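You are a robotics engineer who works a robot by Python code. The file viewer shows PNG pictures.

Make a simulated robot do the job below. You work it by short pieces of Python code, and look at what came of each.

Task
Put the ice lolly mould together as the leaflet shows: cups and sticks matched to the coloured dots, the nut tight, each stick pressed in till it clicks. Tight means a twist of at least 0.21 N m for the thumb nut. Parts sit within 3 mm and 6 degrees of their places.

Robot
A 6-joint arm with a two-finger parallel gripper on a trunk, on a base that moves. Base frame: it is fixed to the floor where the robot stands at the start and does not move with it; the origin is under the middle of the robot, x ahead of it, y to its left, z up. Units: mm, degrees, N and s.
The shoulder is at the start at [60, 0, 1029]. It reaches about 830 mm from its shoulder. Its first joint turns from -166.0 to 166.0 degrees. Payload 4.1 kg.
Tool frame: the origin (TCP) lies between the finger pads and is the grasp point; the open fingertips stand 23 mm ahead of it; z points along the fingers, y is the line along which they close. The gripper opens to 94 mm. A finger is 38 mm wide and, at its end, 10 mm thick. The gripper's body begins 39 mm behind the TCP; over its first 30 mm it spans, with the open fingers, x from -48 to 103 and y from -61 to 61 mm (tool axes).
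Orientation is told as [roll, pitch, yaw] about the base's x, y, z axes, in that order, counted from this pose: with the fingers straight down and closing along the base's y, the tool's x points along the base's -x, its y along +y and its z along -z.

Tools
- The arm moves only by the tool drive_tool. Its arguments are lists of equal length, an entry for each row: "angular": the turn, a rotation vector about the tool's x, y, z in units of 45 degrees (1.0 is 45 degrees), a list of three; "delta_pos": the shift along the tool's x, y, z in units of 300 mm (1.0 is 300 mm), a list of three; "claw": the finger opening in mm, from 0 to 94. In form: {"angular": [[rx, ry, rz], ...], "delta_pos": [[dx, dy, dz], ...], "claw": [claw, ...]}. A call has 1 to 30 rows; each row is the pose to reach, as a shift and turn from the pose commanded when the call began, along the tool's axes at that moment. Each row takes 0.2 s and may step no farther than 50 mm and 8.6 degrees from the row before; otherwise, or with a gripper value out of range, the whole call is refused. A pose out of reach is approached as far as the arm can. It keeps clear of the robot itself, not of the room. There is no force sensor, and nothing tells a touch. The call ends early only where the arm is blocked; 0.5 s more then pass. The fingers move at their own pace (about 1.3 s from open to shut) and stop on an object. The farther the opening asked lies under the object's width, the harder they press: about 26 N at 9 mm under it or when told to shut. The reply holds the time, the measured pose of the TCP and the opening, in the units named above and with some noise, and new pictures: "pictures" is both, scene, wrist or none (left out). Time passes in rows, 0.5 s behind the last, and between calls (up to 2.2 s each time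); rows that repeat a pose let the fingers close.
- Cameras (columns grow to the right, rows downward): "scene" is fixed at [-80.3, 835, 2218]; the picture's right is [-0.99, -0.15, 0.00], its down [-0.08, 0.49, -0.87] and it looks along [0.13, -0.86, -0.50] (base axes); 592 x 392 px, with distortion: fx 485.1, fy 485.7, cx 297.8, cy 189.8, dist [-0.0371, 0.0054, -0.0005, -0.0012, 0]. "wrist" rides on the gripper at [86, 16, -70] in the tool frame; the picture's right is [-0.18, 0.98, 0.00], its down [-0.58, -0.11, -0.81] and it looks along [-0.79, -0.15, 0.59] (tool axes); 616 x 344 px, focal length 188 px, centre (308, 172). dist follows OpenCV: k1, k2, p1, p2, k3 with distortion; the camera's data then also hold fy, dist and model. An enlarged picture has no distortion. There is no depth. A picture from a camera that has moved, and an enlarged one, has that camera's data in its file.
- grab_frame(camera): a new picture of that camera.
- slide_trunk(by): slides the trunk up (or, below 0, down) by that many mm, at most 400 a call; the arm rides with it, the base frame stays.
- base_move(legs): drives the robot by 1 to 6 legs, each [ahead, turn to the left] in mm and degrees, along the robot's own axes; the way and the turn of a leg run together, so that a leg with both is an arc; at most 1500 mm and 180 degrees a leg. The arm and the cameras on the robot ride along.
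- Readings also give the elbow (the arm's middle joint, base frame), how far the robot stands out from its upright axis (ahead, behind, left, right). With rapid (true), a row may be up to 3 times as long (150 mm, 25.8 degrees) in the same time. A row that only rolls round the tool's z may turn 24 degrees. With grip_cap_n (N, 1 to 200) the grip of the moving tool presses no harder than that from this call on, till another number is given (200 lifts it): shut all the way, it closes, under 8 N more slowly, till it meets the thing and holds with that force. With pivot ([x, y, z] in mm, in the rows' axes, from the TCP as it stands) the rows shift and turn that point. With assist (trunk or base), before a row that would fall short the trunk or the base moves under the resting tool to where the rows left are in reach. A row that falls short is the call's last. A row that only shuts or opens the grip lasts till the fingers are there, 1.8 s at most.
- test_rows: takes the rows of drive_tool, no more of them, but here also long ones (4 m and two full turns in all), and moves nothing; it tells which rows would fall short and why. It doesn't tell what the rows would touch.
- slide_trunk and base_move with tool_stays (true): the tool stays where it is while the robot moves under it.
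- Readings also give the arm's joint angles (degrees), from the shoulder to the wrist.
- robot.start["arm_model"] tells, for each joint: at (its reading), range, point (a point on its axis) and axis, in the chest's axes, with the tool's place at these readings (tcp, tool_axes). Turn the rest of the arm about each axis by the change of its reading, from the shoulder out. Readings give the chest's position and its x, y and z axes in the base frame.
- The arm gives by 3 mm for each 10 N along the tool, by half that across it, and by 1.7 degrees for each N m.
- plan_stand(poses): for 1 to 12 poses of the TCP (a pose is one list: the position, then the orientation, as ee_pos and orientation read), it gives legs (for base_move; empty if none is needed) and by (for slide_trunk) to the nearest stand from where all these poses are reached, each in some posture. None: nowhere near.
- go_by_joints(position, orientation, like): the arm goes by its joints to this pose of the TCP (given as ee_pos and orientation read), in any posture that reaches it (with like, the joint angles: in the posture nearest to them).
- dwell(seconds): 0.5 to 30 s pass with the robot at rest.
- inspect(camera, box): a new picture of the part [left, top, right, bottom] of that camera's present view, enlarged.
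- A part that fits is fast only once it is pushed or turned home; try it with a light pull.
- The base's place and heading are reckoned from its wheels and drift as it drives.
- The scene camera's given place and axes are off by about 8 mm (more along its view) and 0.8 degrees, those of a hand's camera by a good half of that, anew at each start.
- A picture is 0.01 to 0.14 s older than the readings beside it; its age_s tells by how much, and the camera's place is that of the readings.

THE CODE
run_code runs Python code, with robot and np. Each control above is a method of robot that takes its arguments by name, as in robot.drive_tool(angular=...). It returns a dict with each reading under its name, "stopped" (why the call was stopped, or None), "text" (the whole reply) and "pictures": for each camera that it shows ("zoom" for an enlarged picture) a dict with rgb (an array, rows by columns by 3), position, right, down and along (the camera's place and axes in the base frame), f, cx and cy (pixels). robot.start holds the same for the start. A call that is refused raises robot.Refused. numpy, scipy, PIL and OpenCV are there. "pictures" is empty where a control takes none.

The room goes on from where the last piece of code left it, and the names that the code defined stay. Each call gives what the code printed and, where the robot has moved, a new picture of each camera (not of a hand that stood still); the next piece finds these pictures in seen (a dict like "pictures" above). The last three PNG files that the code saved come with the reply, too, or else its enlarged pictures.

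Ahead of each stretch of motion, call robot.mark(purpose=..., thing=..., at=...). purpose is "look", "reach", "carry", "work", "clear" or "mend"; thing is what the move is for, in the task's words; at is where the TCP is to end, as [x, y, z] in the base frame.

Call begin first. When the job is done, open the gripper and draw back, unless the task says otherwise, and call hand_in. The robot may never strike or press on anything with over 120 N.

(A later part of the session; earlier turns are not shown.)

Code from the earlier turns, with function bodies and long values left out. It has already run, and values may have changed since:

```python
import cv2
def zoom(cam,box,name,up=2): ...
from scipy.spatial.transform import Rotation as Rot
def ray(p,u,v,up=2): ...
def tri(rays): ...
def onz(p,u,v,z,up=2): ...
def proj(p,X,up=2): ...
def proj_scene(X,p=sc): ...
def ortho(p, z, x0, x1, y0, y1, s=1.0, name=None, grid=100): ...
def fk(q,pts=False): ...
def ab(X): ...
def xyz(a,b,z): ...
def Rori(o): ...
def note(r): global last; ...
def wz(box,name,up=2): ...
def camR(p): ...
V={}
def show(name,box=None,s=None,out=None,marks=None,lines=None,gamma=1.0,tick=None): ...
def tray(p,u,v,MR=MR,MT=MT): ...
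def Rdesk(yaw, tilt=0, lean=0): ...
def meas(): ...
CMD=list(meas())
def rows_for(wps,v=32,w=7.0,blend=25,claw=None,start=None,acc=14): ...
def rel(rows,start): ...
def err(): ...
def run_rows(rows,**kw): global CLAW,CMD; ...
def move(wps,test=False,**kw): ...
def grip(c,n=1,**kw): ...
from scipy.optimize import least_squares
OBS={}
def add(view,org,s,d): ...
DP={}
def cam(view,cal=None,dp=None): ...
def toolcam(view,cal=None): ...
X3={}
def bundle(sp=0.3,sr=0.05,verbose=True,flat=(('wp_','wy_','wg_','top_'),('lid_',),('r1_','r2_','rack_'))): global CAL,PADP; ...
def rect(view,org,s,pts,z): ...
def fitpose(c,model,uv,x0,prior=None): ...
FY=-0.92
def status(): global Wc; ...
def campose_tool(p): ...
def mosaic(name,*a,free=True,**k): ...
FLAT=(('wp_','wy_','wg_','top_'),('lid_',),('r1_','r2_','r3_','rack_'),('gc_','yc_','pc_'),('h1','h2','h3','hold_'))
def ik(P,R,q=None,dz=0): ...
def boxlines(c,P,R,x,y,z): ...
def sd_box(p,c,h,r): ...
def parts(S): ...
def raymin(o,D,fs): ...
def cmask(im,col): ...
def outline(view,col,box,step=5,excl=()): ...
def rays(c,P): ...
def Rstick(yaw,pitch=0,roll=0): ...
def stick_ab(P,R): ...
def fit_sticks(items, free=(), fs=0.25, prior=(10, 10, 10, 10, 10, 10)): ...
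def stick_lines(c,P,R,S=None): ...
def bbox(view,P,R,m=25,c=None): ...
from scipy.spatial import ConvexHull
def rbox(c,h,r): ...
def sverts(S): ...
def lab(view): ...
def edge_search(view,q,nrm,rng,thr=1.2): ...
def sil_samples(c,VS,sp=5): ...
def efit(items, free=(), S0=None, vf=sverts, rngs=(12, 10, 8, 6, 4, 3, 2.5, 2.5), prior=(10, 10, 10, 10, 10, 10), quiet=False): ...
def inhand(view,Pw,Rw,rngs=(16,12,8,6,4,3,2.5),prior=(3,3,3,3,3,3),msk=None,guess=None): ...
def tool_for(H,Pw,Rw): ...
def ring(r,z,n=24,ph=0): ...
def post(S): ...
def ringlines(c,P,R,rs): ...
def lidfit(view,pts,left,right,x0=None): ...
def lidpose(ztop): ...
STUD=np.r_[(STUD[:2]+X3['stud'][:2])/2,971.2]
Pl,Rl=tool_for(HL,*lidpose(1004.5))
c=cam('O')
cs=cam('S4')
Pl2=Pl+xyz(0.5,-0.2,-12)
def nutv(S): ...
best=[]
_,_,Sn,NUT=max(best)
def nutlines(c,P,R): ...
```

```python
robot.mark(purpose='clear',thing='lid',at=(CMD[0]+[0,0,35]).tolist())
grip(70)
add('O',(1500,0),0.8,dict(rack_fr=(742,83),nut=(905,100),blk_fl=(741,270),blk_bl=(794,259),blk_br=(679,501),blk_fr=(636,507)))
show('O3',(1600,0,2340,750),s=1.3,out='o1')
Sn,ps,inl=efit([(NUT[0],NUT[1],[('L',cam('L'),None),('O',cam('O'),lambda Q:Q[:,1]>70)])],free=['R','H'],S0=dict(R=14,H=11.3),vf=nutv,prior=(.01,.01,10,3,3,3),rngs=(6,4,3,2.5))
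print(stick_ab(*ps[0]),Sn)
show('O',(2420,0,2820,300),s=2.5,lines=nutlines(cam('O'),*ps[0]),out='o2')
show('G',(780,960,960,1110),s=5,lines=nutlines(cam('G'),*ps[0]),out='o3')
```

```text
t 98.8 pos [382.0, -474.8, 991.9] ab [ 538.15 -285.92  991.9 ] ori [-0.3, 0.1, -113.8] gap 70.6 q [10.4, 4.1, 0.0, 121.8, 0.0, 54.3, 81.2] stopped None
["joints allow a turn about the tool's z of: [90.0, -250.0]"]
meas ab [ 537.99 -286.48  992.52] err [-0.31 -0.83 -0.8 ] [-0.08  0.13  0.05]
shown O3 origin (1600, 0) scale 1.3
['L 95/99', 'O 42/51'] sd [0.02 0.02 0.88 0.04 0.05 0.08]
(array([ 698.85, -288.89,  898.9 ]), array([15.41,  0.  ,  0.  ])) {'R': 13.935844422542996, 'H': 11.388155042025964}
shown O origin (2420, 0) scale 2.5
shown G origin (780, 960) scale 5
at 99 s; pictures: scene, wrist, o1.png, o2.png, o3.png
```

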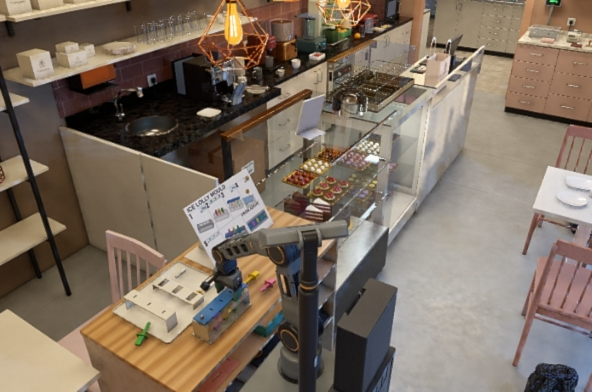

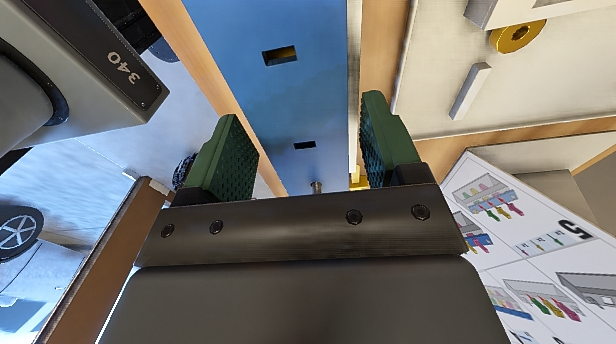

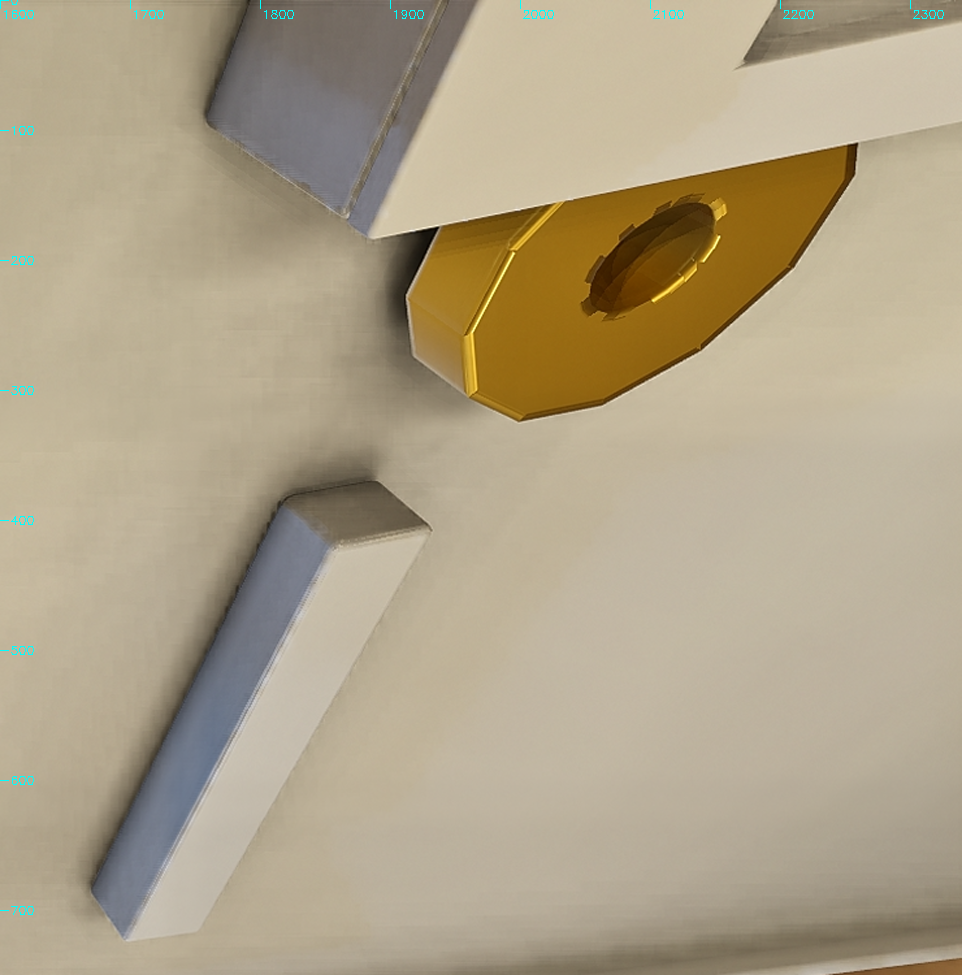

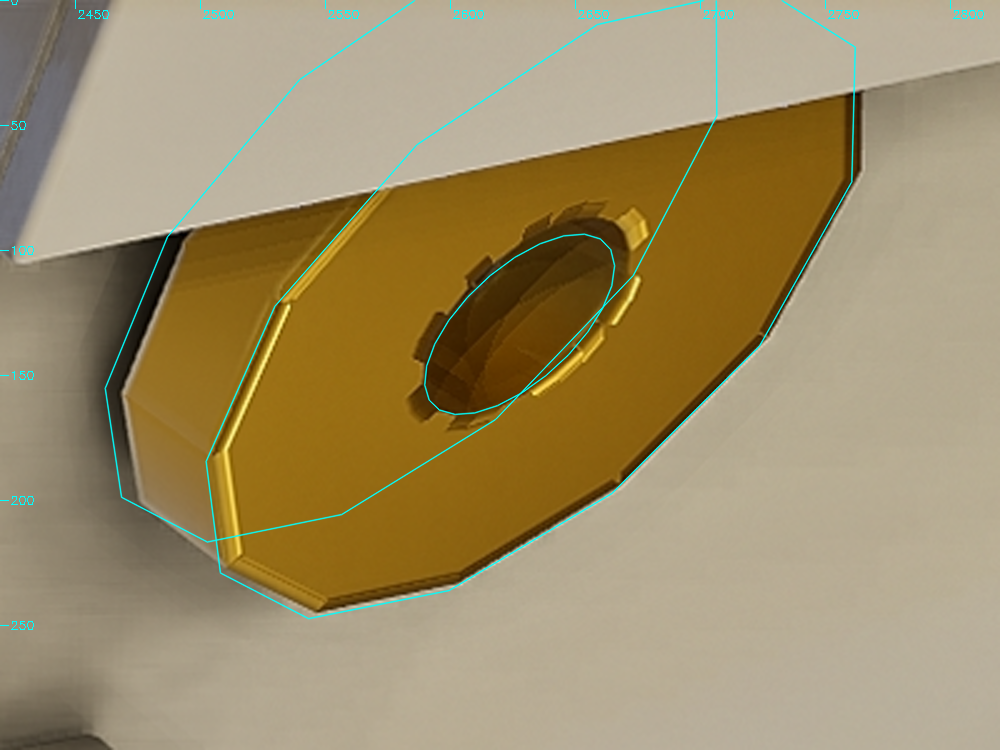

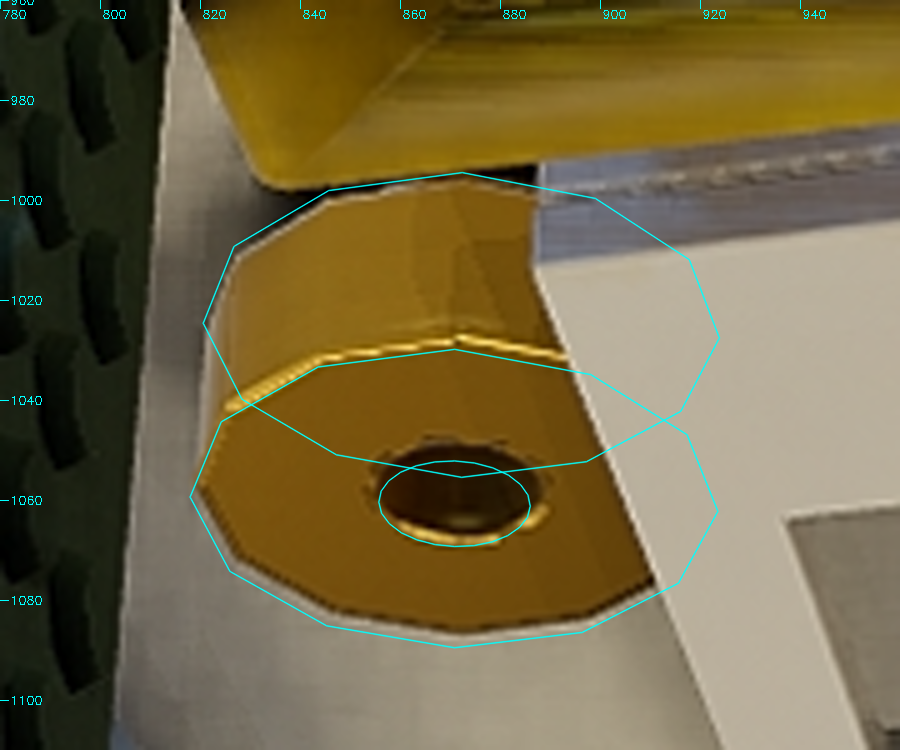

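```python
robot.mark(purpose='reach',thing='thumb nut',at=xyz(698.7,-296,912.5).tolist())
wp=[(CMD[0]+[0,0,40],Rl),(xyz(640,-293,1025),Rdesk(-90),dict(claw=42)),(xyz(698.6,-296,985),Rdesk(-89.6)),(xyz(698.6,-296,950),Rdesk(-89.6),dict(v=22))]
move(wp)
mosaic('P',(0,0,460,205))
Sn0=dict(R=13.8,H=10)
Sn,ps,inl=efit([(xyz(698.6,-288.8,898.2),Rstick(15.4),[('P',cam('P'),None)])],S0=Sn0,vf=nutv,prior=(.01,.01,10,3,3,.3),rngs=(10,6,4,3,2.5))
print(stick_ab(*ps[0]))
show('P',(1300,200,2300,1000),s=1.1,lines=nutlines(cam('P'),*ps[0]),out='o1');show('P',(0,0,1400,1230),s=0.75,out='o2')
```

```text
t 101.2 pos [526.8, -547.8, 947.8] ab [ 700.   -295.97  947.8 ] ori [0.2, -0.1, -112.9] gap 41.6 q [8.5, 34.0, 0.0, 86.9, -0.1, 58.9, 82.2] stopped None
["joints allow a turn about the tool's z of: [90.0, -250.0]"]
meas ab [ 700.01 -296.09  950.3 ] err [ 1.41 -0.09  0.3 ] [-0.15 -0.09 -0.04]
['P 87/92'] sd [0.02 0.02 0.91 0.11 0.17 0.28]
(array([ 698.15, -289.22,  898.05]), array([15.98,  0.  ,  0.  ]))
shown P origin (1300, 200) scale 1.1
shown P origin (0, 0) scale 0.75
at 101 s; pictures: scene, wrist, o1.png, o2.png
```

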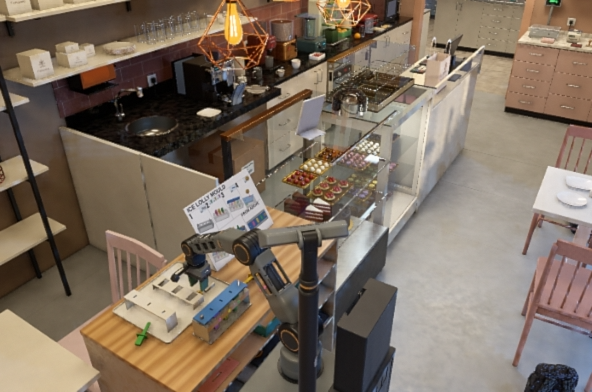

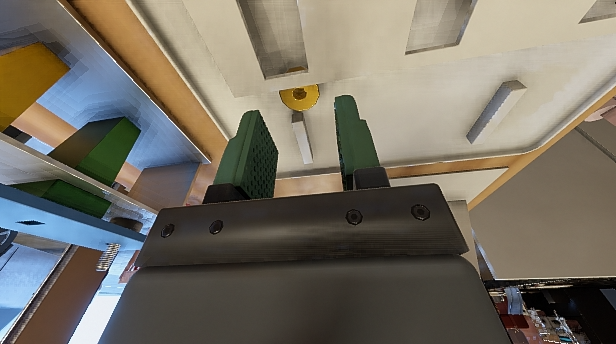

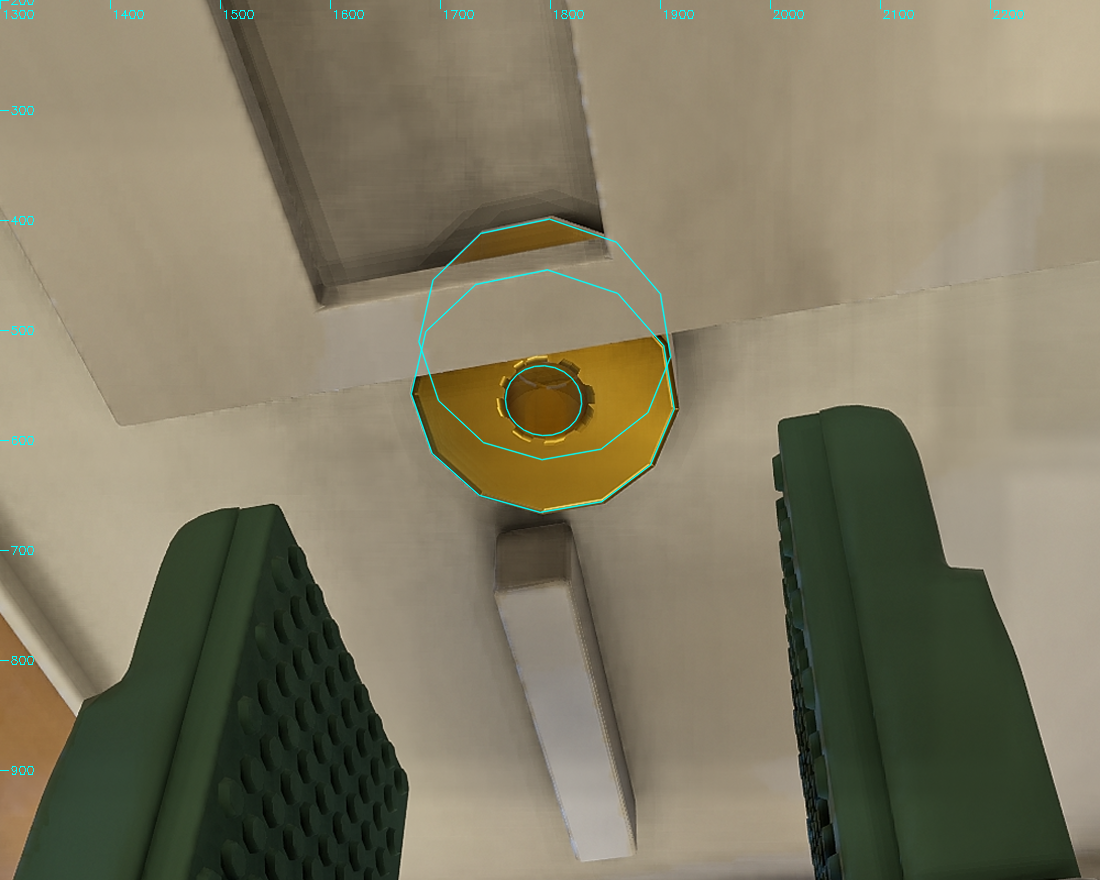

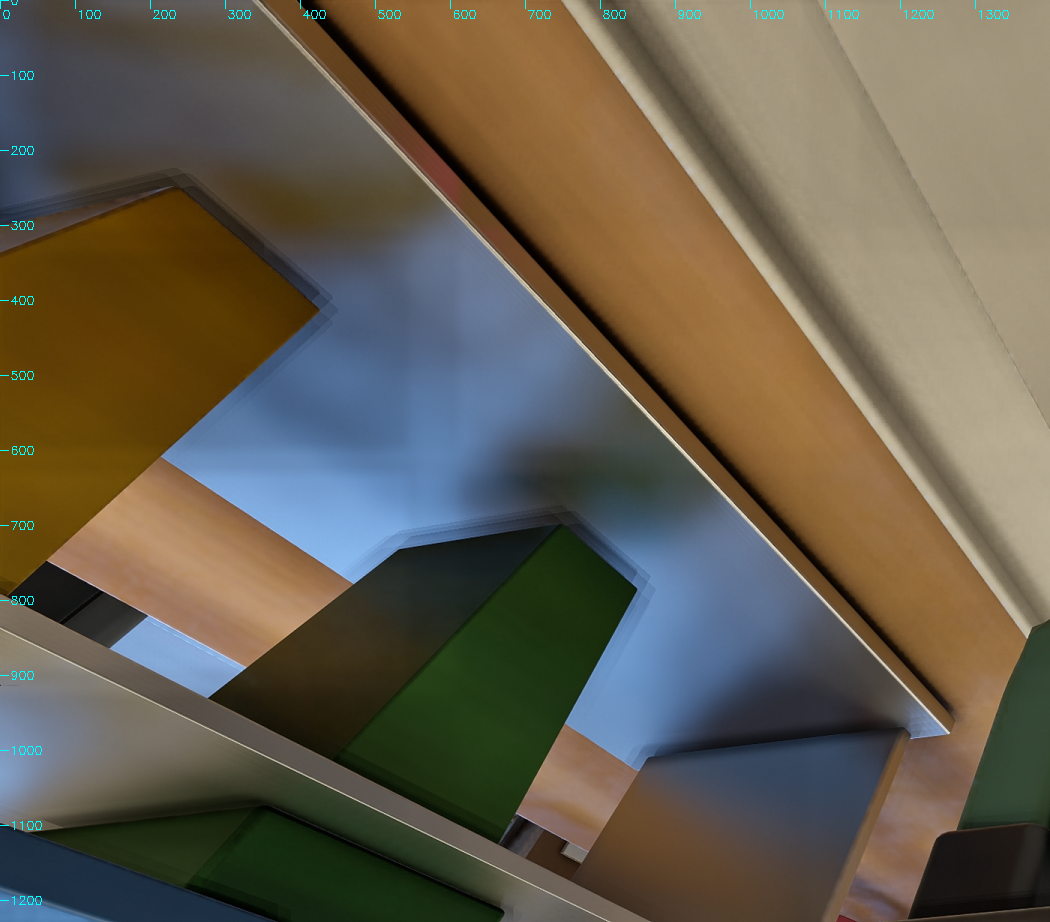

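```python
NUT=ps[0]
E_=[ab(onz(cam('P'),1300+u/1.1,200+v/1.1,913.2,1)) for u,v in[(119,425),(414,376),(1000,276)]];print(E_)
print([ab(onz(cam('P'),1300+u/1.1,200+v/1.1,895.2,1)) for u,v in[(497,596),(572,584)]])
tb=E_[1][1]-19-2.0;print(tb)
move([(xyz(697.6,tb,912.8),Rdesk(-89.3),dict(claw=39,v=12))])
grip(0)
mosaic('Pg',(220,60,400,200))
Pw,Rw=campose_tool(V['Pg'])
Sn,ps,inl=efit([(Rw.T@(NUT[0]-Pw),Rw.T@NUT[1],[('Pg',toolcam('Pg'),None)])],S0=Sn0,vf=nutv,prior=(.3,.3,3,3,3,.5),rngs=(10,6,4,3,2.5))
HN=ps[0];print(HN[0],Rw.T@(NUT[0]-Pw))
show('Pg',None,s=1.1,lines=nutlines(toolcam('Pg'),*HN),marks=inl['Pg0'],out='o1')
```

```text
[array([ 661.16, -275.18,  913.2 ]), array([ 689.58, -275.46,  913.2 ]), array([ 740.86, -275.72,  913.2 ])]
[array([ 686.3 , -315.74,  895.2 ]), array([ 695.87, -315.61,  895.2 ])]
-296.4570461089612
t 102.7 pos [524.8, -547.2, 913.4] ab [ 697.93 -296.21  913.4 ] ori [0.2, -0.1, -112.4] gap 38.5 q [8.6, 36.8, 0.0, 89.1, -0.1, 53.9, 81.6] stopped None
["joints allow a turn about the tool's z of: [90.0, -250.0]"]
meas ab [ 697.92 -295.64  911.88] err [ 0.32  0.82 -0.92] [-0.07 -0.11  0.2 ]
t 103.6 pos [524.8, -547.2, 913.4] ab [ 697.93 -296.21  913.4 ] ori [0.2, -0.1, -112.4] gap 25.8 q [8.6, 36.8, 0.0, 89.1, -0.1, 53.9, 81.6] stopped None
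["joints allow a turn about the tool's z of: [90.0, -250.0]"]
meas ab [ 697.99 -295.52  911.78] err [ 0.39  0.94 -1.02] [-0.07 -0.12  0.2 ]
['Pg 90/93'] sd [1.07 1.1  0.9  0.17 0.17 0.35]
[ 8.   -0.05 14.29] [ 6.86  0.39 14.6 ]
shown Pg origin (0, 0) scale 1.1
at 104 s; pictures: scene, wrist, o1.png
```

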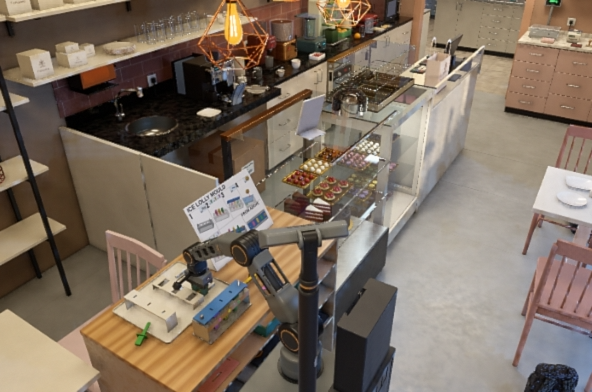

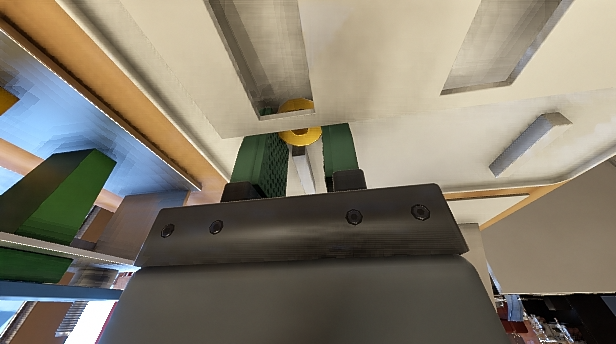

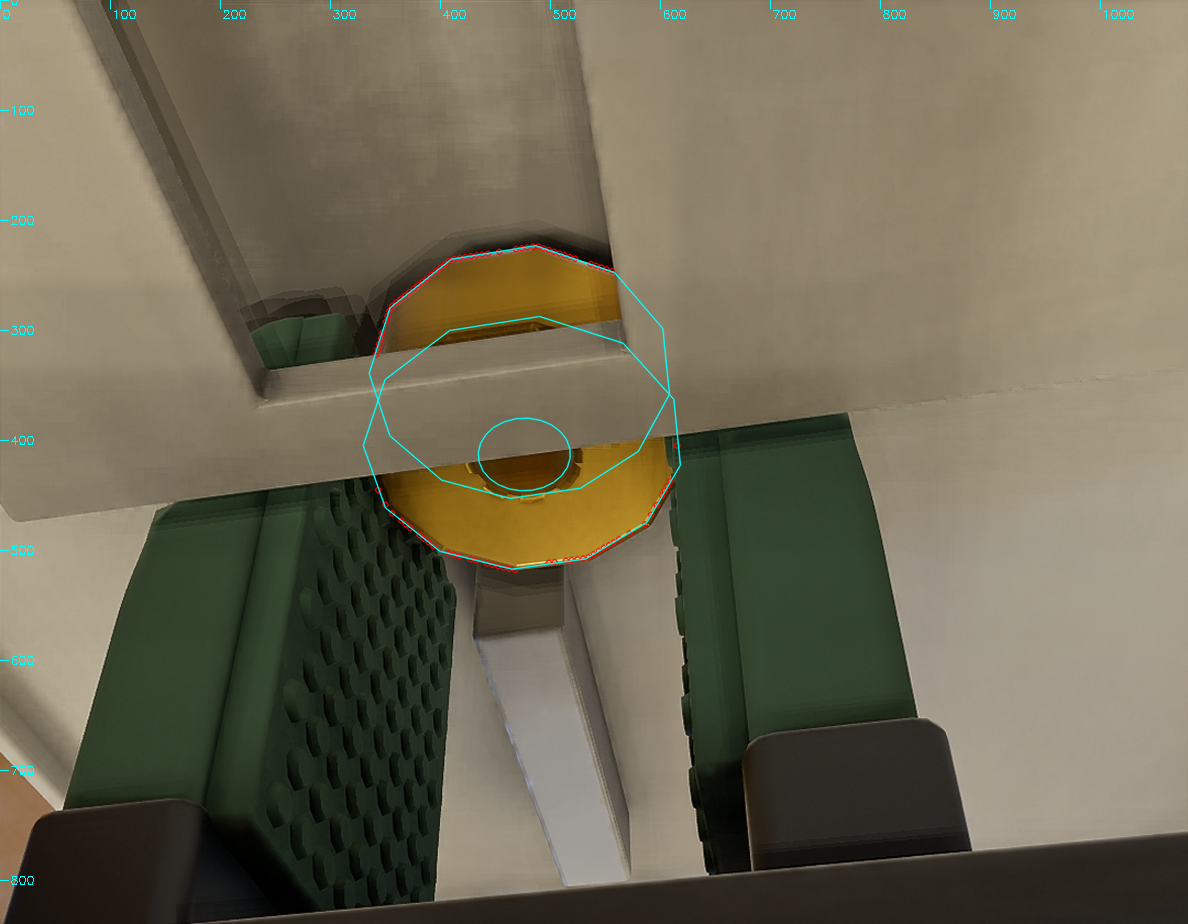

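```python
NH=np.array([8.0,0,14.3])
def nutpose(yaw,ztop,c=None):
    R=Rdesk(yaw);c=STUD if c is None else c
    return np.r_[c[:2],ztop]-R@NH,R
robot.mark(purpose='carry',thing='thumb nut',at=nutpose(145,1005)[0].tolist())
wp=[(xyz(697.6,tb-2.5,917),Rdesk(-89.3),dict(v=8)),(xyz(697.6,tb-3,950),Rdesk(-89.3),dict(v=18)),(xyz(670,-305,1020),Rdesk(-20)),(xyz(600,-328,1050),Rdesk(65)),(nutpose(140,1036)[0],Rdesk(140)),nutpose(145,1026)+(dict(v=14),)]
print(ik(*nutpose(145,1026)))
rows=rows_for(wp,w=14,v=30);print(len(rows),robot.test_rows(**rel(rows,CMD))['text'])
run_rows(rows,rapid=True)
mosaic('Q',(130,0,490,200));show('Q',(400,0,1700,1200),s=0.8,out='o1')
```

```text
(array([  19.,    1.,  117.,   -0.,   63., -163.]), 0.0)
22 would fall short: row 17, 18, 19, 20, 21, 22 (row 17: joint 6 at its end (1 is at the shoulder); short by 3.0 mm and 79.0 degrees; another posture of the arm reaches the last pose; with assist the robot looks for a place from which the rows are in reach)
t 108.4 pos [354.0, -520.6, 1039.6] ab [ 530.46 -339.05 1039.6 ] ori [0.1, 0.0, 121.6] gap 25.8 q [18.9, 0.9, 0.0, 116.8, -0.1, 62.4, -162.9] stopped None
["joints allow a turn about the tool's z of: [330.0, -10.0]"]
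meas ab [ 528.69 -337.83 1039.94] err [-1.65 -0.18 -0.36] [-0.25  0.    0.04]
shown Q origin (400, 0) scale 0.8
at 108 s; pictures: scene, wrist, o1.png
```

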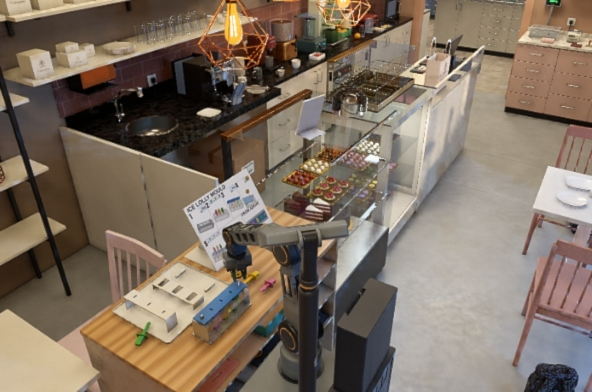

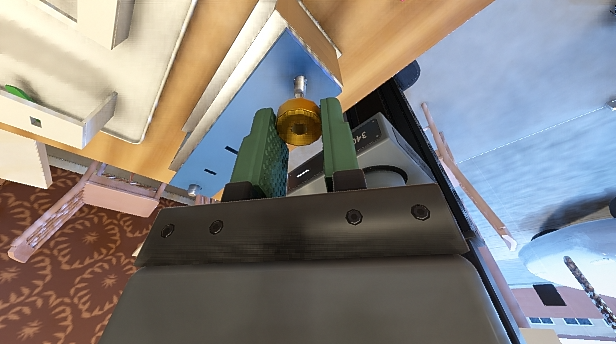

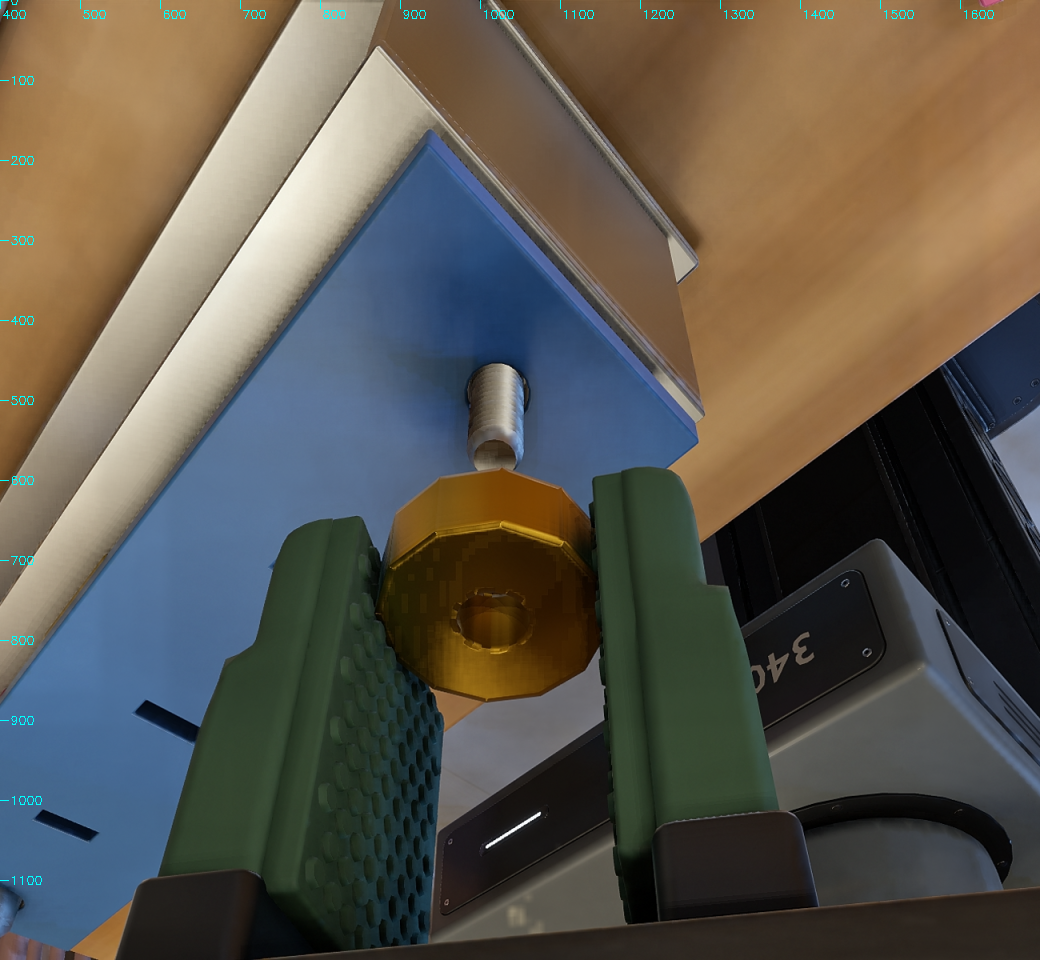

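```python
def rel(rows,start):
    P0,R0=start;A=[];prev=np.zeros(3)
    for P,R,c in rows:
        v=Rot.from_matrix(R0.T@R).as_rotvec(degrees=True);n=np.linalg.norm(v)
        if n>1e-3:
            cand=[v/n*(n+360*k) for k in(-1,0,1)];v=min(cand,key=lambda w:np.linalg.norm(w-prev))
        prev=v;A.append((v/45).tolist())
    return dict(angular=A,delta_pos=[(R0.T@(P-P0)/300).tolist() for P,R,c in rows],claw=[float(c) for P,R,c in rows])
add('Q',(400,0),0.8,dict(stud=(495,457),top_br=(379,46),top_fr=(705,415),base_fr=(697,265),L_br=(428,140),L_fr=(698,442),L_sy=(170,723),L_sp=(66,826)))
add('D',(300,0),0.8,dict(base_fr=(482,84)))
del OBS['L_sy']
bundle(sp=0.6,sr=0.08,flat=FLAT,verbose=False);status()
Sn,ps,inl=efit([(*HN,[('Q',toolcam('Q'),lambda Q:(Q[:,0]>900)&(Q[:,0]<1130))])],S0=Sn0,vf=nutv,prior=(.5,.5,3,3,3,.5),rngs=(10,6,4,3,2.5))
HN=ps[0];print(HN[0],HN[1][:,2])
tc=toolcam('Q');o,d=ray(tc,400+491/.8,622/.8,1);print('hole',o+d*(HN[0][2]-o[2])/d[2])
Pw,Rw=campose_tool(V['Q']);Pw=Pw+DP['Q'][3:];Rw=Rot.from_rotvec(DP['Q'][:3],degrees=True).as_matrix()@Rw
print('stud top in tool',Rw.T@(X3['stud']-Pw),'hand',ab(Pw),'cmd',ab(CMD[0]))
o,d=ray(tc,400+495/.8,457/.8,1);zs=(Rw.T@(X3['stud']-Pw))[2];print(o+d*(zs-o[2])/d[2])
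show('Q',(850,420,1200,900),s=1.8,lines=nutlines(tc,*HN)+ringlines(cam('Q'),X3['stud'],np.eye(3),[(2.9,0),(4,-2),(4,-17.3)]),out='o1')
print(ab(onz(cam('Q'),400+428/.8,140/.8,977.2,1)),ab(onz(cam('Q'),400+698/.8,442/.8,977.2,1)))
```

```text
A rms 0.88 dp [ 0.05 -0.01  0.04 -0.32  0.22  0.22] bad [('lid_fr', [0.6, -3.3]), ('ytip', [1.1, 4.0])]
B rms 1.1 dp [ 0.03 -0.07 -0.07  0.2  -0.13  0.23] bad [('rack_fl', [2.5, 4.4]), ('pg_tl', [-0.2, -4.6])]
C rms 1.11 dp [ 0.05  0.09 -0.03  0.41  0.25  0.28] bad [('top_bl', [-4.7, -0.6]), ('r2_br', [-0.6, 2.8]), ('ptip', [1.3, 2.9]), ('pb_r', [3.0, -0.2])]
D rms 0.63 dp [ 0.01 -0.01 -0.04 -0.   -0.31 -0.21] bad []
E rms 0.76 dp [-0.04 -0.02  0.02 -0.26 -0.32  0.73] bad []
F rms 0.84 dp [-0.01  0.03 -0.02 -0.1   0.19  0.05] bad [('pc_br', [-3.0, 0.2])]
G rms 0.68 dp [-0.01  0.01 -0.01 -0.01  0.03 -0.79] bad []
H rms 0.97 dp [ 0.03  0.01  0.03 -0.17 -0.06 -0.08] bad [('pc_fl', [-3.2, 0.5]), ('yb_b', [3.5, 0.2])]
I rms 0.75 dp [-0.04  0.02  0.04  0.17 -0.07 -0.  ] bad [('hold_fr', [2.6, 0.0])]
J rms 0.45 dp [-0.04 -0.   -0.    0.18 -0.52 -0.47] bad []
L rms 0.55 dp [ 0.    0.07  0.04  0.36 -0.25 -0.07] bad []
N rms 0.54 dp [-0.   -0.02  0.05 -0.35  0.62  0.29] bad []
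O rms 0.43 dp [ 0.    0.04 -0.03 -0.32 -0.12 -0.3 ] bad []
Q rms 0.37 dp [ 0.01 -0.02  0.    0.19  0.53  0.08] bad []
S rms 0.73 dp [ 0.4   0.05 -0.3   8.1  -9.46 -3.4 ] bad []
CAL [-0.1  -0.65 -0.15 -6.94  2.16  1.58] sd [0.04 0.05 0.07 0.28 0.21 0.87] pad [ 0.84 18.32 22.86  0.45] [0.71 0.28 0.65 0.34]
{'p': array([ 539.37, -186.23,  957.3 ]), 'y': array([ 538.65, -240.15,  957.31]), 'g': array([ 537.93, -294.04,  957.37])}
stud [ 537.51 -342.92  994.14]
peg [ 540.11 -137.18  987.75]
h1 [ 696.58 -105.28  949.06]
nut [ 698.48 -288.8   898.2 ]
['Q 83/83'] sd [0.96 0.83 0.88 0.12 0.21 0.41]
[ 8.38 -0.   13.41] [ 0.    0.01 -1.  ]
hole [ 8.37 -0.26 13.41]
stud top in tool [ 9.25 -0.21 45.9 ] hand [ 529.8  -337.61 1040.02] cmd [ 530.34 -337.65 1040.3 ]
[ 9.28 -0.27 45.9 ]
shown Q origin (850, 420) scale 1.8
[ 564.78 -360.13  977.2 ] [ 509.6  -358.95  977.2 ]
at 108 s; pictures: o1.png
```

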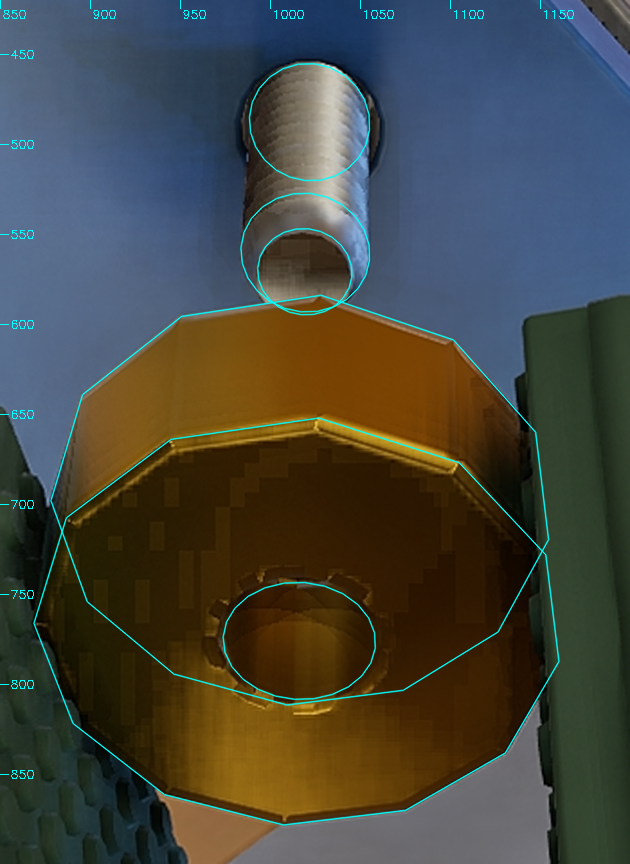

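```python
def nutv(S): return [np.vstack([ring(S['R']-.5,-S['H'],12),ring(S['R'],-S['H']+.5,12),ring(S['R'],-.5,12),ring(S['R']-.5,0,12)])]
Sn,ps,inl=efit([(*NUT,[('L',cam('L'),None),('O',cam('O'),lambda Q:Q[:,1]>70),('P',cam('P'),None),('G',cam('G'),lambda Q:Q[:,0]<880)])],free=['R','H'],S0=dict(R=13.6,H=10),vf=nutv,prior=(.01,.01,10,3,3,3),rngs=(6,4,3,2.5))
print(stick_ab(*ps[0]),Sn)
for R_ in(13.46,13.8):
  for v,m in(('Q',lambda Q:(Q[:,0]>890)&(Q[:,0]<1140)),('Pg',None)):
    S2,ps,inl=efit([(HN[0]+[-.8,0,1],HN[1],[(v,toolcam(v),m)])],S0=dict(R=R_,H=10),free=['H'],vf=nutv,prior=(.3,.3,3,3,3,3),rngs=(6,4,3,2.5));print(R_,v,ps[0][0],S2)
```

```text
['L 83/98', 'O 35/49', 'P 49/58', 'G 23/25'] sd [0.02 0.02 0.7  0.04 0.04 0.09]
(array([ 698.41, -289.13,  899.26]), array([16.38,  0.  , -0.  ])) {'R': 13.420794191865618, 'H': 12.078673480015883}
['Q 70/70'] sd [0.64 1.07 1.23 0.54 0.92 0.96]
13.46 Q [ 7.46 -0.29 14.22] {'R': 13.46, 'H': 11.17204339182856}
['Pg 97/98'] sd [0.65 1.03 1.   0.27 0.46 0.43]
13.46 Pg [ 6.57 -0.41 14.79] {'R': 13.46, 'H': 12.583797275898593}
['Q 67/69'] sd [0.61 0.93 1.26 0.35 0.57 0.58]
13.8 Q [10.08  0.3  11.49] {'R': 13.8, 'H': 9.197605224718934}
['Pg 96/97'] sd [0.91 1.09 1.   0.28 0.5  0.43]
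13.8 Pg [ 4.81 -0.83 16.86] {'R': 13.8, 'H': 12.810503267037681}
at 108 s; pictures: none, as the robot has not moved
```

```python
add('P',(1300,200),1.1,dict(rack_fr=(119,425),r1_fr=(317,309),r1_br=(612,258),nut=(545,399),blk_fl=(497,596),blk_bl=(572,584),blk_fr=(577,861),blk_br=(637,856)))
add('Pg',(0,0),1.1,dict(rack_fr=(13,521),r1_fr=(258,407),r1_br=(630,352),blk_fl=(475,637),blk_bl=(563,626),blk_fr=(565,886),blk_br=(632,880)))
bundle(sp=0.6,sr=0.08,flat=FLAT+(('blk_',),),verbose=False);status()
def truepose(v):
    Pw,Rw=campose_tool(V[v]);return Pw+DP[v][3:],Rot.from_rotvec(DP[v][:3],degrees=True).as_matrix()@Rw
Pw,Rw=truepose('Pg');print('nut in tool',Rw.T@(X3['nut']-Pw))
Pw,Rw=truepose('Q');print('stud in tool',Rw.T@(X3['stud']-Pw))
tc=toolcam('Q');o,d=ray(tc,400+491/.8,622/.8,1)
for z in(13.4,14,14.6):print('hole',o+d*(z-o[2])/d[2])
```

```text
A rms 0.87 dp [ 0.04 -0.01  0.04 -0.31  0.15  0.22] bad [('lid_fr', [0.5, -3.2]), ('ytip', [1.0, 4.0])]
B rms 1.1 dp [ 0.03 -0.07 -0.07  0.25 -0.17  0.24] bad [('rack_fl', [2.5, 4.4]), ('pg_tl', [-0.2, -4.5])]
C rms 1.11 dp [ 0.05  0.1  -0.04  0.48  0.21  0.32] bad [('top_bl', [-4.7, -0.6]), ('r2_br', [-0.5, 2.8]), ('ptip', [1.3, 2.9]), ('pb_r', [3.0, -0.2])]
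D rms 0.63 dp [ 0.01 -0.01 -0.04  0.04 -0.33 -0.18] bad []
E rms 0.76 dp [-0.05 -0.02  0.01 -0.22 -0.3   0.77] bad []
F rms 0.84 dp [-0.01  0.04 -0.02 -0.06  0.19  0.1 ] bad [('pc_br', [-3.0, 0.2])]
G rms 0.69 dp [-0.    0.02 -0.01  0.03 -0.01 -0.79] bad []
H rms 0.97 dp [ 0.03  0.01  0.03 -0.2  -0.02 -0.05] bad [('pc_fl', [-3.2, 0.5]), ('yb_b', [3.5, 0.2])]
I rms 0.75 dp [-0.04  0.02  0.03  0.17 -0.11  0.03] bad [('hold_fr', [2.6, 0.0])]
J rms 0.45 dp [-0.04 -0.01 -0.    0.22 -0.56 -0.39] bad []
L rms 0.58 dp [ 0.    0.06  0.03  0.35 -0.24 -0.02] bad []
N rms 0.53 dp [-0.   -0.02  0.05 -0.33  0.68  0.34] bad []
O rms 0.79 dp [-0.02  0.03 -0.05 -0.38  0.15  0.01] bad []
P rms 0.99 dp [ 0.04  0.01  0.08  0.11  0.05 -0.53] bad []
Pg rms 0.5 dp [-0.   -0.01 -0.02 -0.41 -0.09 -0.17] bad []
Q rms 0.36 dp [ 0.01 -0.03  0.    0.25  0.45  0.05] bad []
S rms 0.73 dp [ 0.4   0.04 -0.29  7.88 -9.92 -3.7 ] bad []
CAL [-0.11 -0.65 -0.16 -7.01  2.09  1.64] sd [0.04 0.05 0.07 0.25 0.2  0.87] pad [ 0.86 18.3  22.83  0.41] [0.69 0.28 0.65 0.34]
{'p': array([ 539.44, -186.3 ,  957.29]), 'y': array([ 538.73, -240.2 ,  957.3 ]), 'g': array([ 538.02, -294.08,  957.36])}
stud [ 537.6  -342.94  994.13]
peg [ 540.17 -137.25  987.74]
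h1 [ 696.61 -105.32  949.06]
nut [ 698.46 -288.72  898.14]
nut in tool [ 7.59  1.04 14.35]
stud in tool [ 9.23 -0.24 45.9 ]
hole [ 8.37 -0.28 13.4 ]
hole [ 7.85 -0.41 14.  ]
hole [ 7.33 -0.55 14.6 ]
at 108 s; pictures: none, as the robot has not moved
```

```python
NH=np.array([7.65,-0.1,14.2])
P1=CMD[0]+CMD[1]@np.array([1.55,0.2,0]);R1=CMD[1].copy();PQ=CMD[0].copy()
move([(P1+[0,0,-12],R1,dict(v=9)),(P1+[0,0,-21.7],R1,dict(v=5))])
mosaic('Q2',(200,0,420,200))
def lidv(S): return [rbox([0,0,-3],[S['w']/2,S['l']/2,3],0.3)]
LID0=dict(w=55.6,l=239.6)
def occl(view,m=5):
    g=V[view]['gap']/2;tc=toolcam(view);H=[]
    for x,y,z in[((-19.5,20),(g-.5,g+11),(5,23.5)),((-19.5,20),(g-.5,g+14.5),(-27,8)),((-22,22),(g,g+17),(-39,-23)),((-19.5,20),(-g+.5,-g-11),(5,23.5)),((-19.5,20),(-g+.5,-g-14.5),(-27,8)),((-22,22),(-g,-g-17),(-39,-23)),((-28,28),(-48,48),(-38,-60))]:
        H.append(ConvexHull(proj(tc,np.array([[i,j,k] for i in x for j in y for k in z],float),1)).equations)
    return lambda Q:np.all([(Q@h[:,:2].T+h[:,2]).max(1)>m for h in H],0)
LIDP=(xyz(538.7,-239.9,977.2),Rstick(FY))
def lid_in_tool(view,rngs=(16,12,8,6,4,3,2.5),prior=(.15,.15,.5,3,3,3),extra=None):
    Pw,Rw=campose_tool(V[view]);oc=occl(view);m=oc if extra is None else (lambda Q:oc(Q)&extra(Q))
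    S,ps,inl=efit([(Rw.T@(LIDP[0]-Pw),Rw.T@LIDP[1],[(view,toolcam(view),m)])],S0=LID0,vf=lidv,prior=prior,rngs=rngs)
    P,R=ps[0];Rt=LIDP[1]@R.T;Pt=LIDP[0]-Rt@P
    print(view,'hand by lid',ab(Pt),'fused',ab(Pw),'rot',ab(Rot.from_matrix(Rt@Rw.T).as_rotvec(degrees=True)));return Pt,Rt,inl[view+'0']
for v in('Q','Q2'): Pt,Rt,inl=lid_in_tool(v)
show('Q2',None,s=0.8,marks=inl,lines=nutlines(toolcam('Q2'),NH,HN[1]),out='o1')
mosaic('S4',(215,270,265,310),cam='scene');show('S4',s=3.5)
```

```text
t 109.9 pos [355.2, -520.5, 1018.8] ab [ 531.52 -338.48 1018.8 ] ori [0.1, 0.1, 121.6] gap 25.7 q [18.9, 2.8, 0.0, 118.5, -0.1, 58.7, -162.8] stopped None
["joints allow a turn about the tool's z of: [330.0, -10.0]"]
meas ab [ 531.13 -339.06 1018.44] err [-0.37 -0.35 -0.16] [-0.03 -0.02 -0.12]
['Q 231/244'] sd [0.09 0.26 0.05 0.09 0.1  0.2 ]
Q hand by lid [ 529.99 -338.25 1043.74] fused [ 529.83 -338.18 1039.95] rot [-0.54 -0.3  -0.34]
['Q2 257/258'] sd [0.27 0.24 0.06 0.1  0.09 0.48]
Q2 hand by lid [ 531.41 -339.06 1019.3 ] fused [ 531.38 -338.75 1018.61] rot [-0.03 -0.02 -0.22]
shown Q2 origin (0, 0) scale 0.8
shown S4 origin (0, 0) scale 3.5
at 110 s; pictures: scene, wrist, o1.png, S4.png
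```

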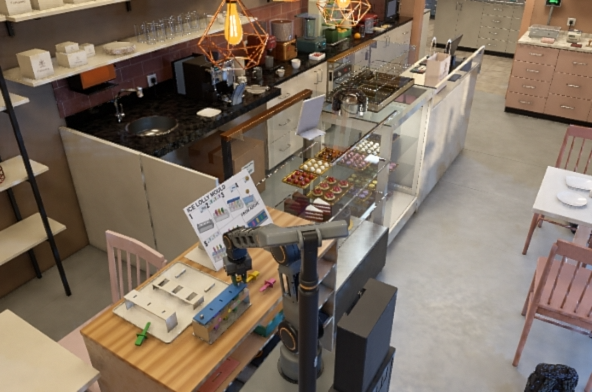

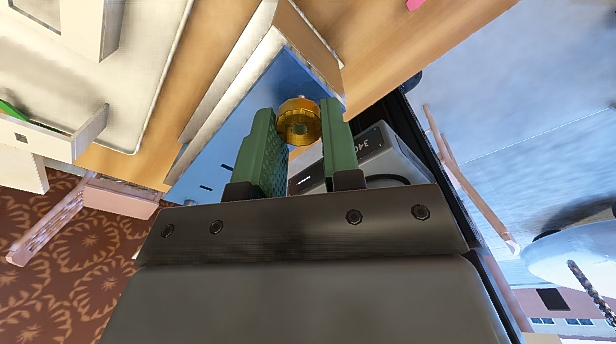

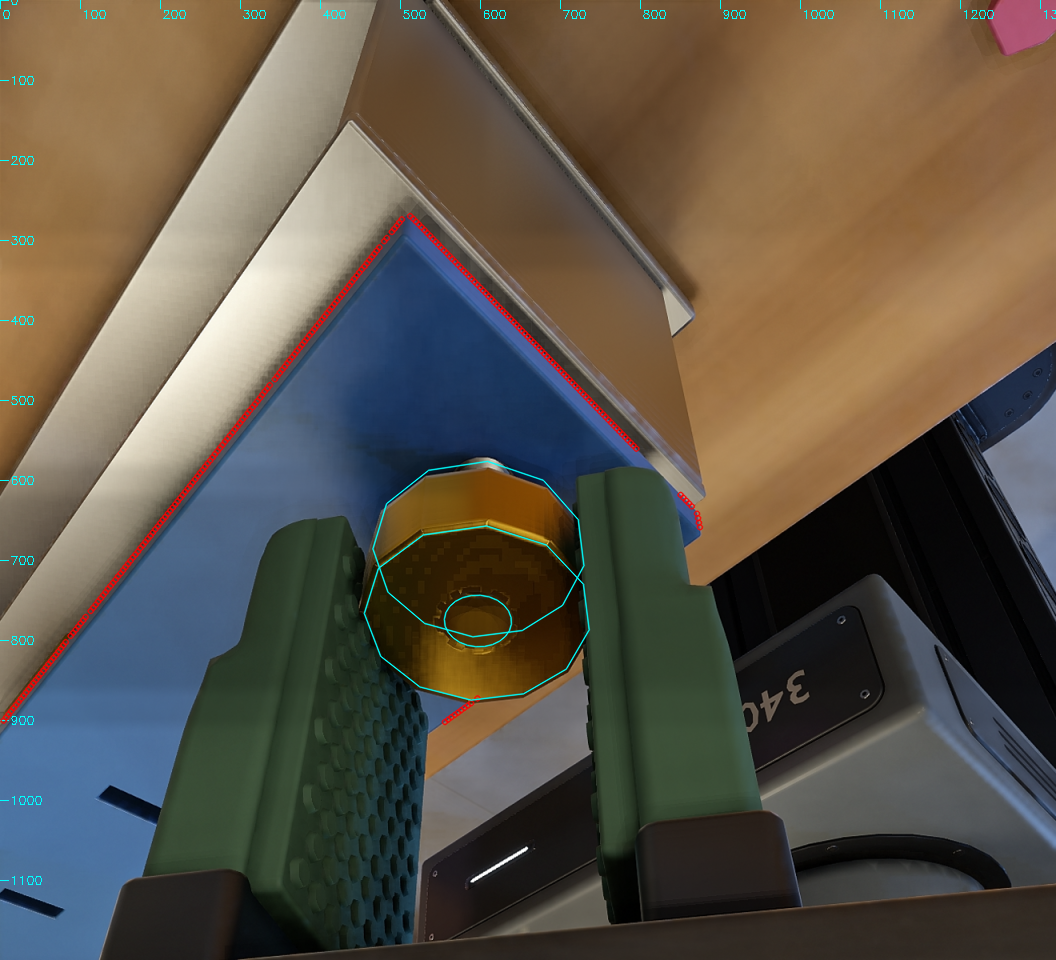

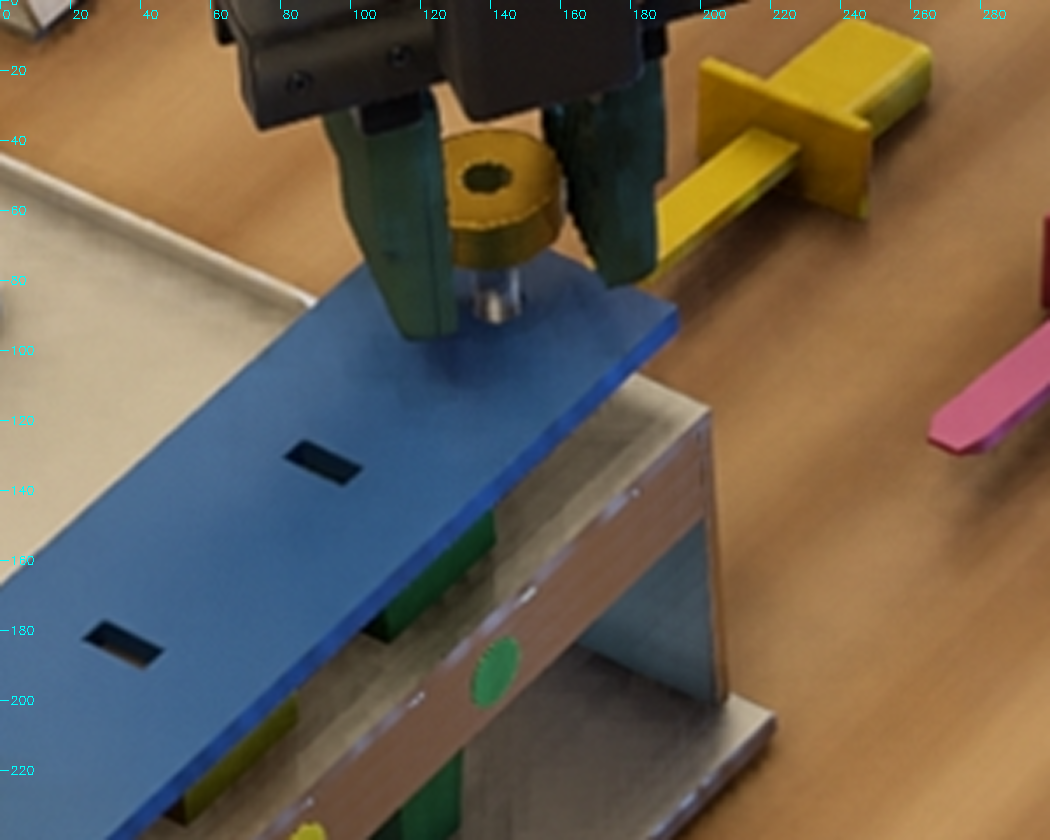

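```python
def locate(view,pts,fixrot=True):
    # pts: list of (X world, (u,v)); returns the hand's true position
    Pw,Rw=campose_tool(V[view]);X=np.array([p[0] for p in pts]);uv=np.array([p[1] for p in pts])
    f=lambda x:np.r_[(proj(cam(view,None,x),X,1)-uv).ravel(),x[:3]/0.04]
    s=least_squares(f,np.zeros(6),loss='soft_l1');print(view,'hand',ab(Pw+s.x[3:]),'cmd',ab(V[view]['cmd']),'fused',ab(Pw),'res',np.abs(s.fun).max().round(1));DP[view]=s.x
    return Pw+s.x[3:]
def track(v0,v1,uv,X,h=22):
    out=[];g=lambda v:cv2.cvtColor(V[v]['rgb'],cv2.COLOR_RGB2GRAY).astype(np.float32)
    A,B=g(v0),g(v1);pred=proj(cam(v1),X,1)+(uv-proj(cam(v0),X,1))
    for q,p in zip(uv,pred):
        T=cv2.getRectSubPix(A,(2*h+1,2*h+1),(q[0]-.5,q[1]-.5));W=cv2.getRectSubPix(B,(2*h+71,2*h+71),(p[0]-.5,p[1]-.5))
        m=cv2.matchTemplate(W,T,cv2.TM_CCOEFF_NORMED);j,i=np.unravel_index(m[1:-1,1:-1].argmax(),(m.shape[0]-2,m.shape[1]-2));j+=1;i+=1
        sx=0.5*(m[j,i-1]-m[j,i+1])/(m[j,i-1]-2*m[j,i]+m[j,i+1]);sy=0.5*(m[j-1,i]-m[j+1,i])/(m[j-1,i]-2*m[j,i]+m[j+1,i])
        out.append(p+[i+sx-35,j+sy-35])
    return np.array(out)
uvQ2=np.array([(350,121),(694,317),(408,229),(128,808)])/.8
XQ=np.array([X3['top_br'],X3['base_fr'],onz(cam('Q'),400+428/.8,140/.8,977.2,1)])
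locate('Q2',list(zip(XQ,uvQ2[:3])))
XQ=np.vstack([XQ,onz(cam('Q2'),*(np.array([97,797])/.8),977.2,1)]);uvQ2[3]=np.array([97,797])/.8
XQ[2]=onz(cam('Q2'),*uvQ2[2],977.2,1)
robot.mark(purpose='work',thing='thumb nut',at=(P1+[0,0,-30]).tolist())
move([(P1+[0,0,-26.7],R1,dict(v=3))])
mosaic('Q3',(200,0,420,200));uv=track('Q2','Q3',uvQ2,XQ);locate('Q3',list(zip(XQ,uv)))
show('Q3',None,s=0.8,marks=uv,lines=nutlines(toolcam('Q3'),NH,HN[1]),out='o1')
```

```text
Q2 hand [ 531.67 -338.9  1019.74] cmd [ 531.5 -338.7 1018.6] fused [ 531.38 -338.75 1018.61] res 3.5
t 111.0 pos [355.5, -520.2, 1013.0] ab [ 531.68 -338.09 1013.  ] ori [0.1, 0.1, 121.6] gap 25.7 q [18.9, 3.3, 0.0, 119.0, -0.1, 57.8, -162.8] stopped None
["joints allow a turn about the tool's z of: [330.0, -10.0]"]
meas ab [ 531.73 -340.28 1012.43] err [ 0.24 -1.57 -1.17] [-0.11  0.04 -0.1 ]
Q3 hand [ 531.89 -338.86 1014.26] cmd [ 531.5 -338.7 1013.6] fused [ 531.64 -339.02 1013.01] res 3.1
shown Q3 origin (0, 0) scale 0.8
at 111 s; pictures: scene, wrist, o1.png
```

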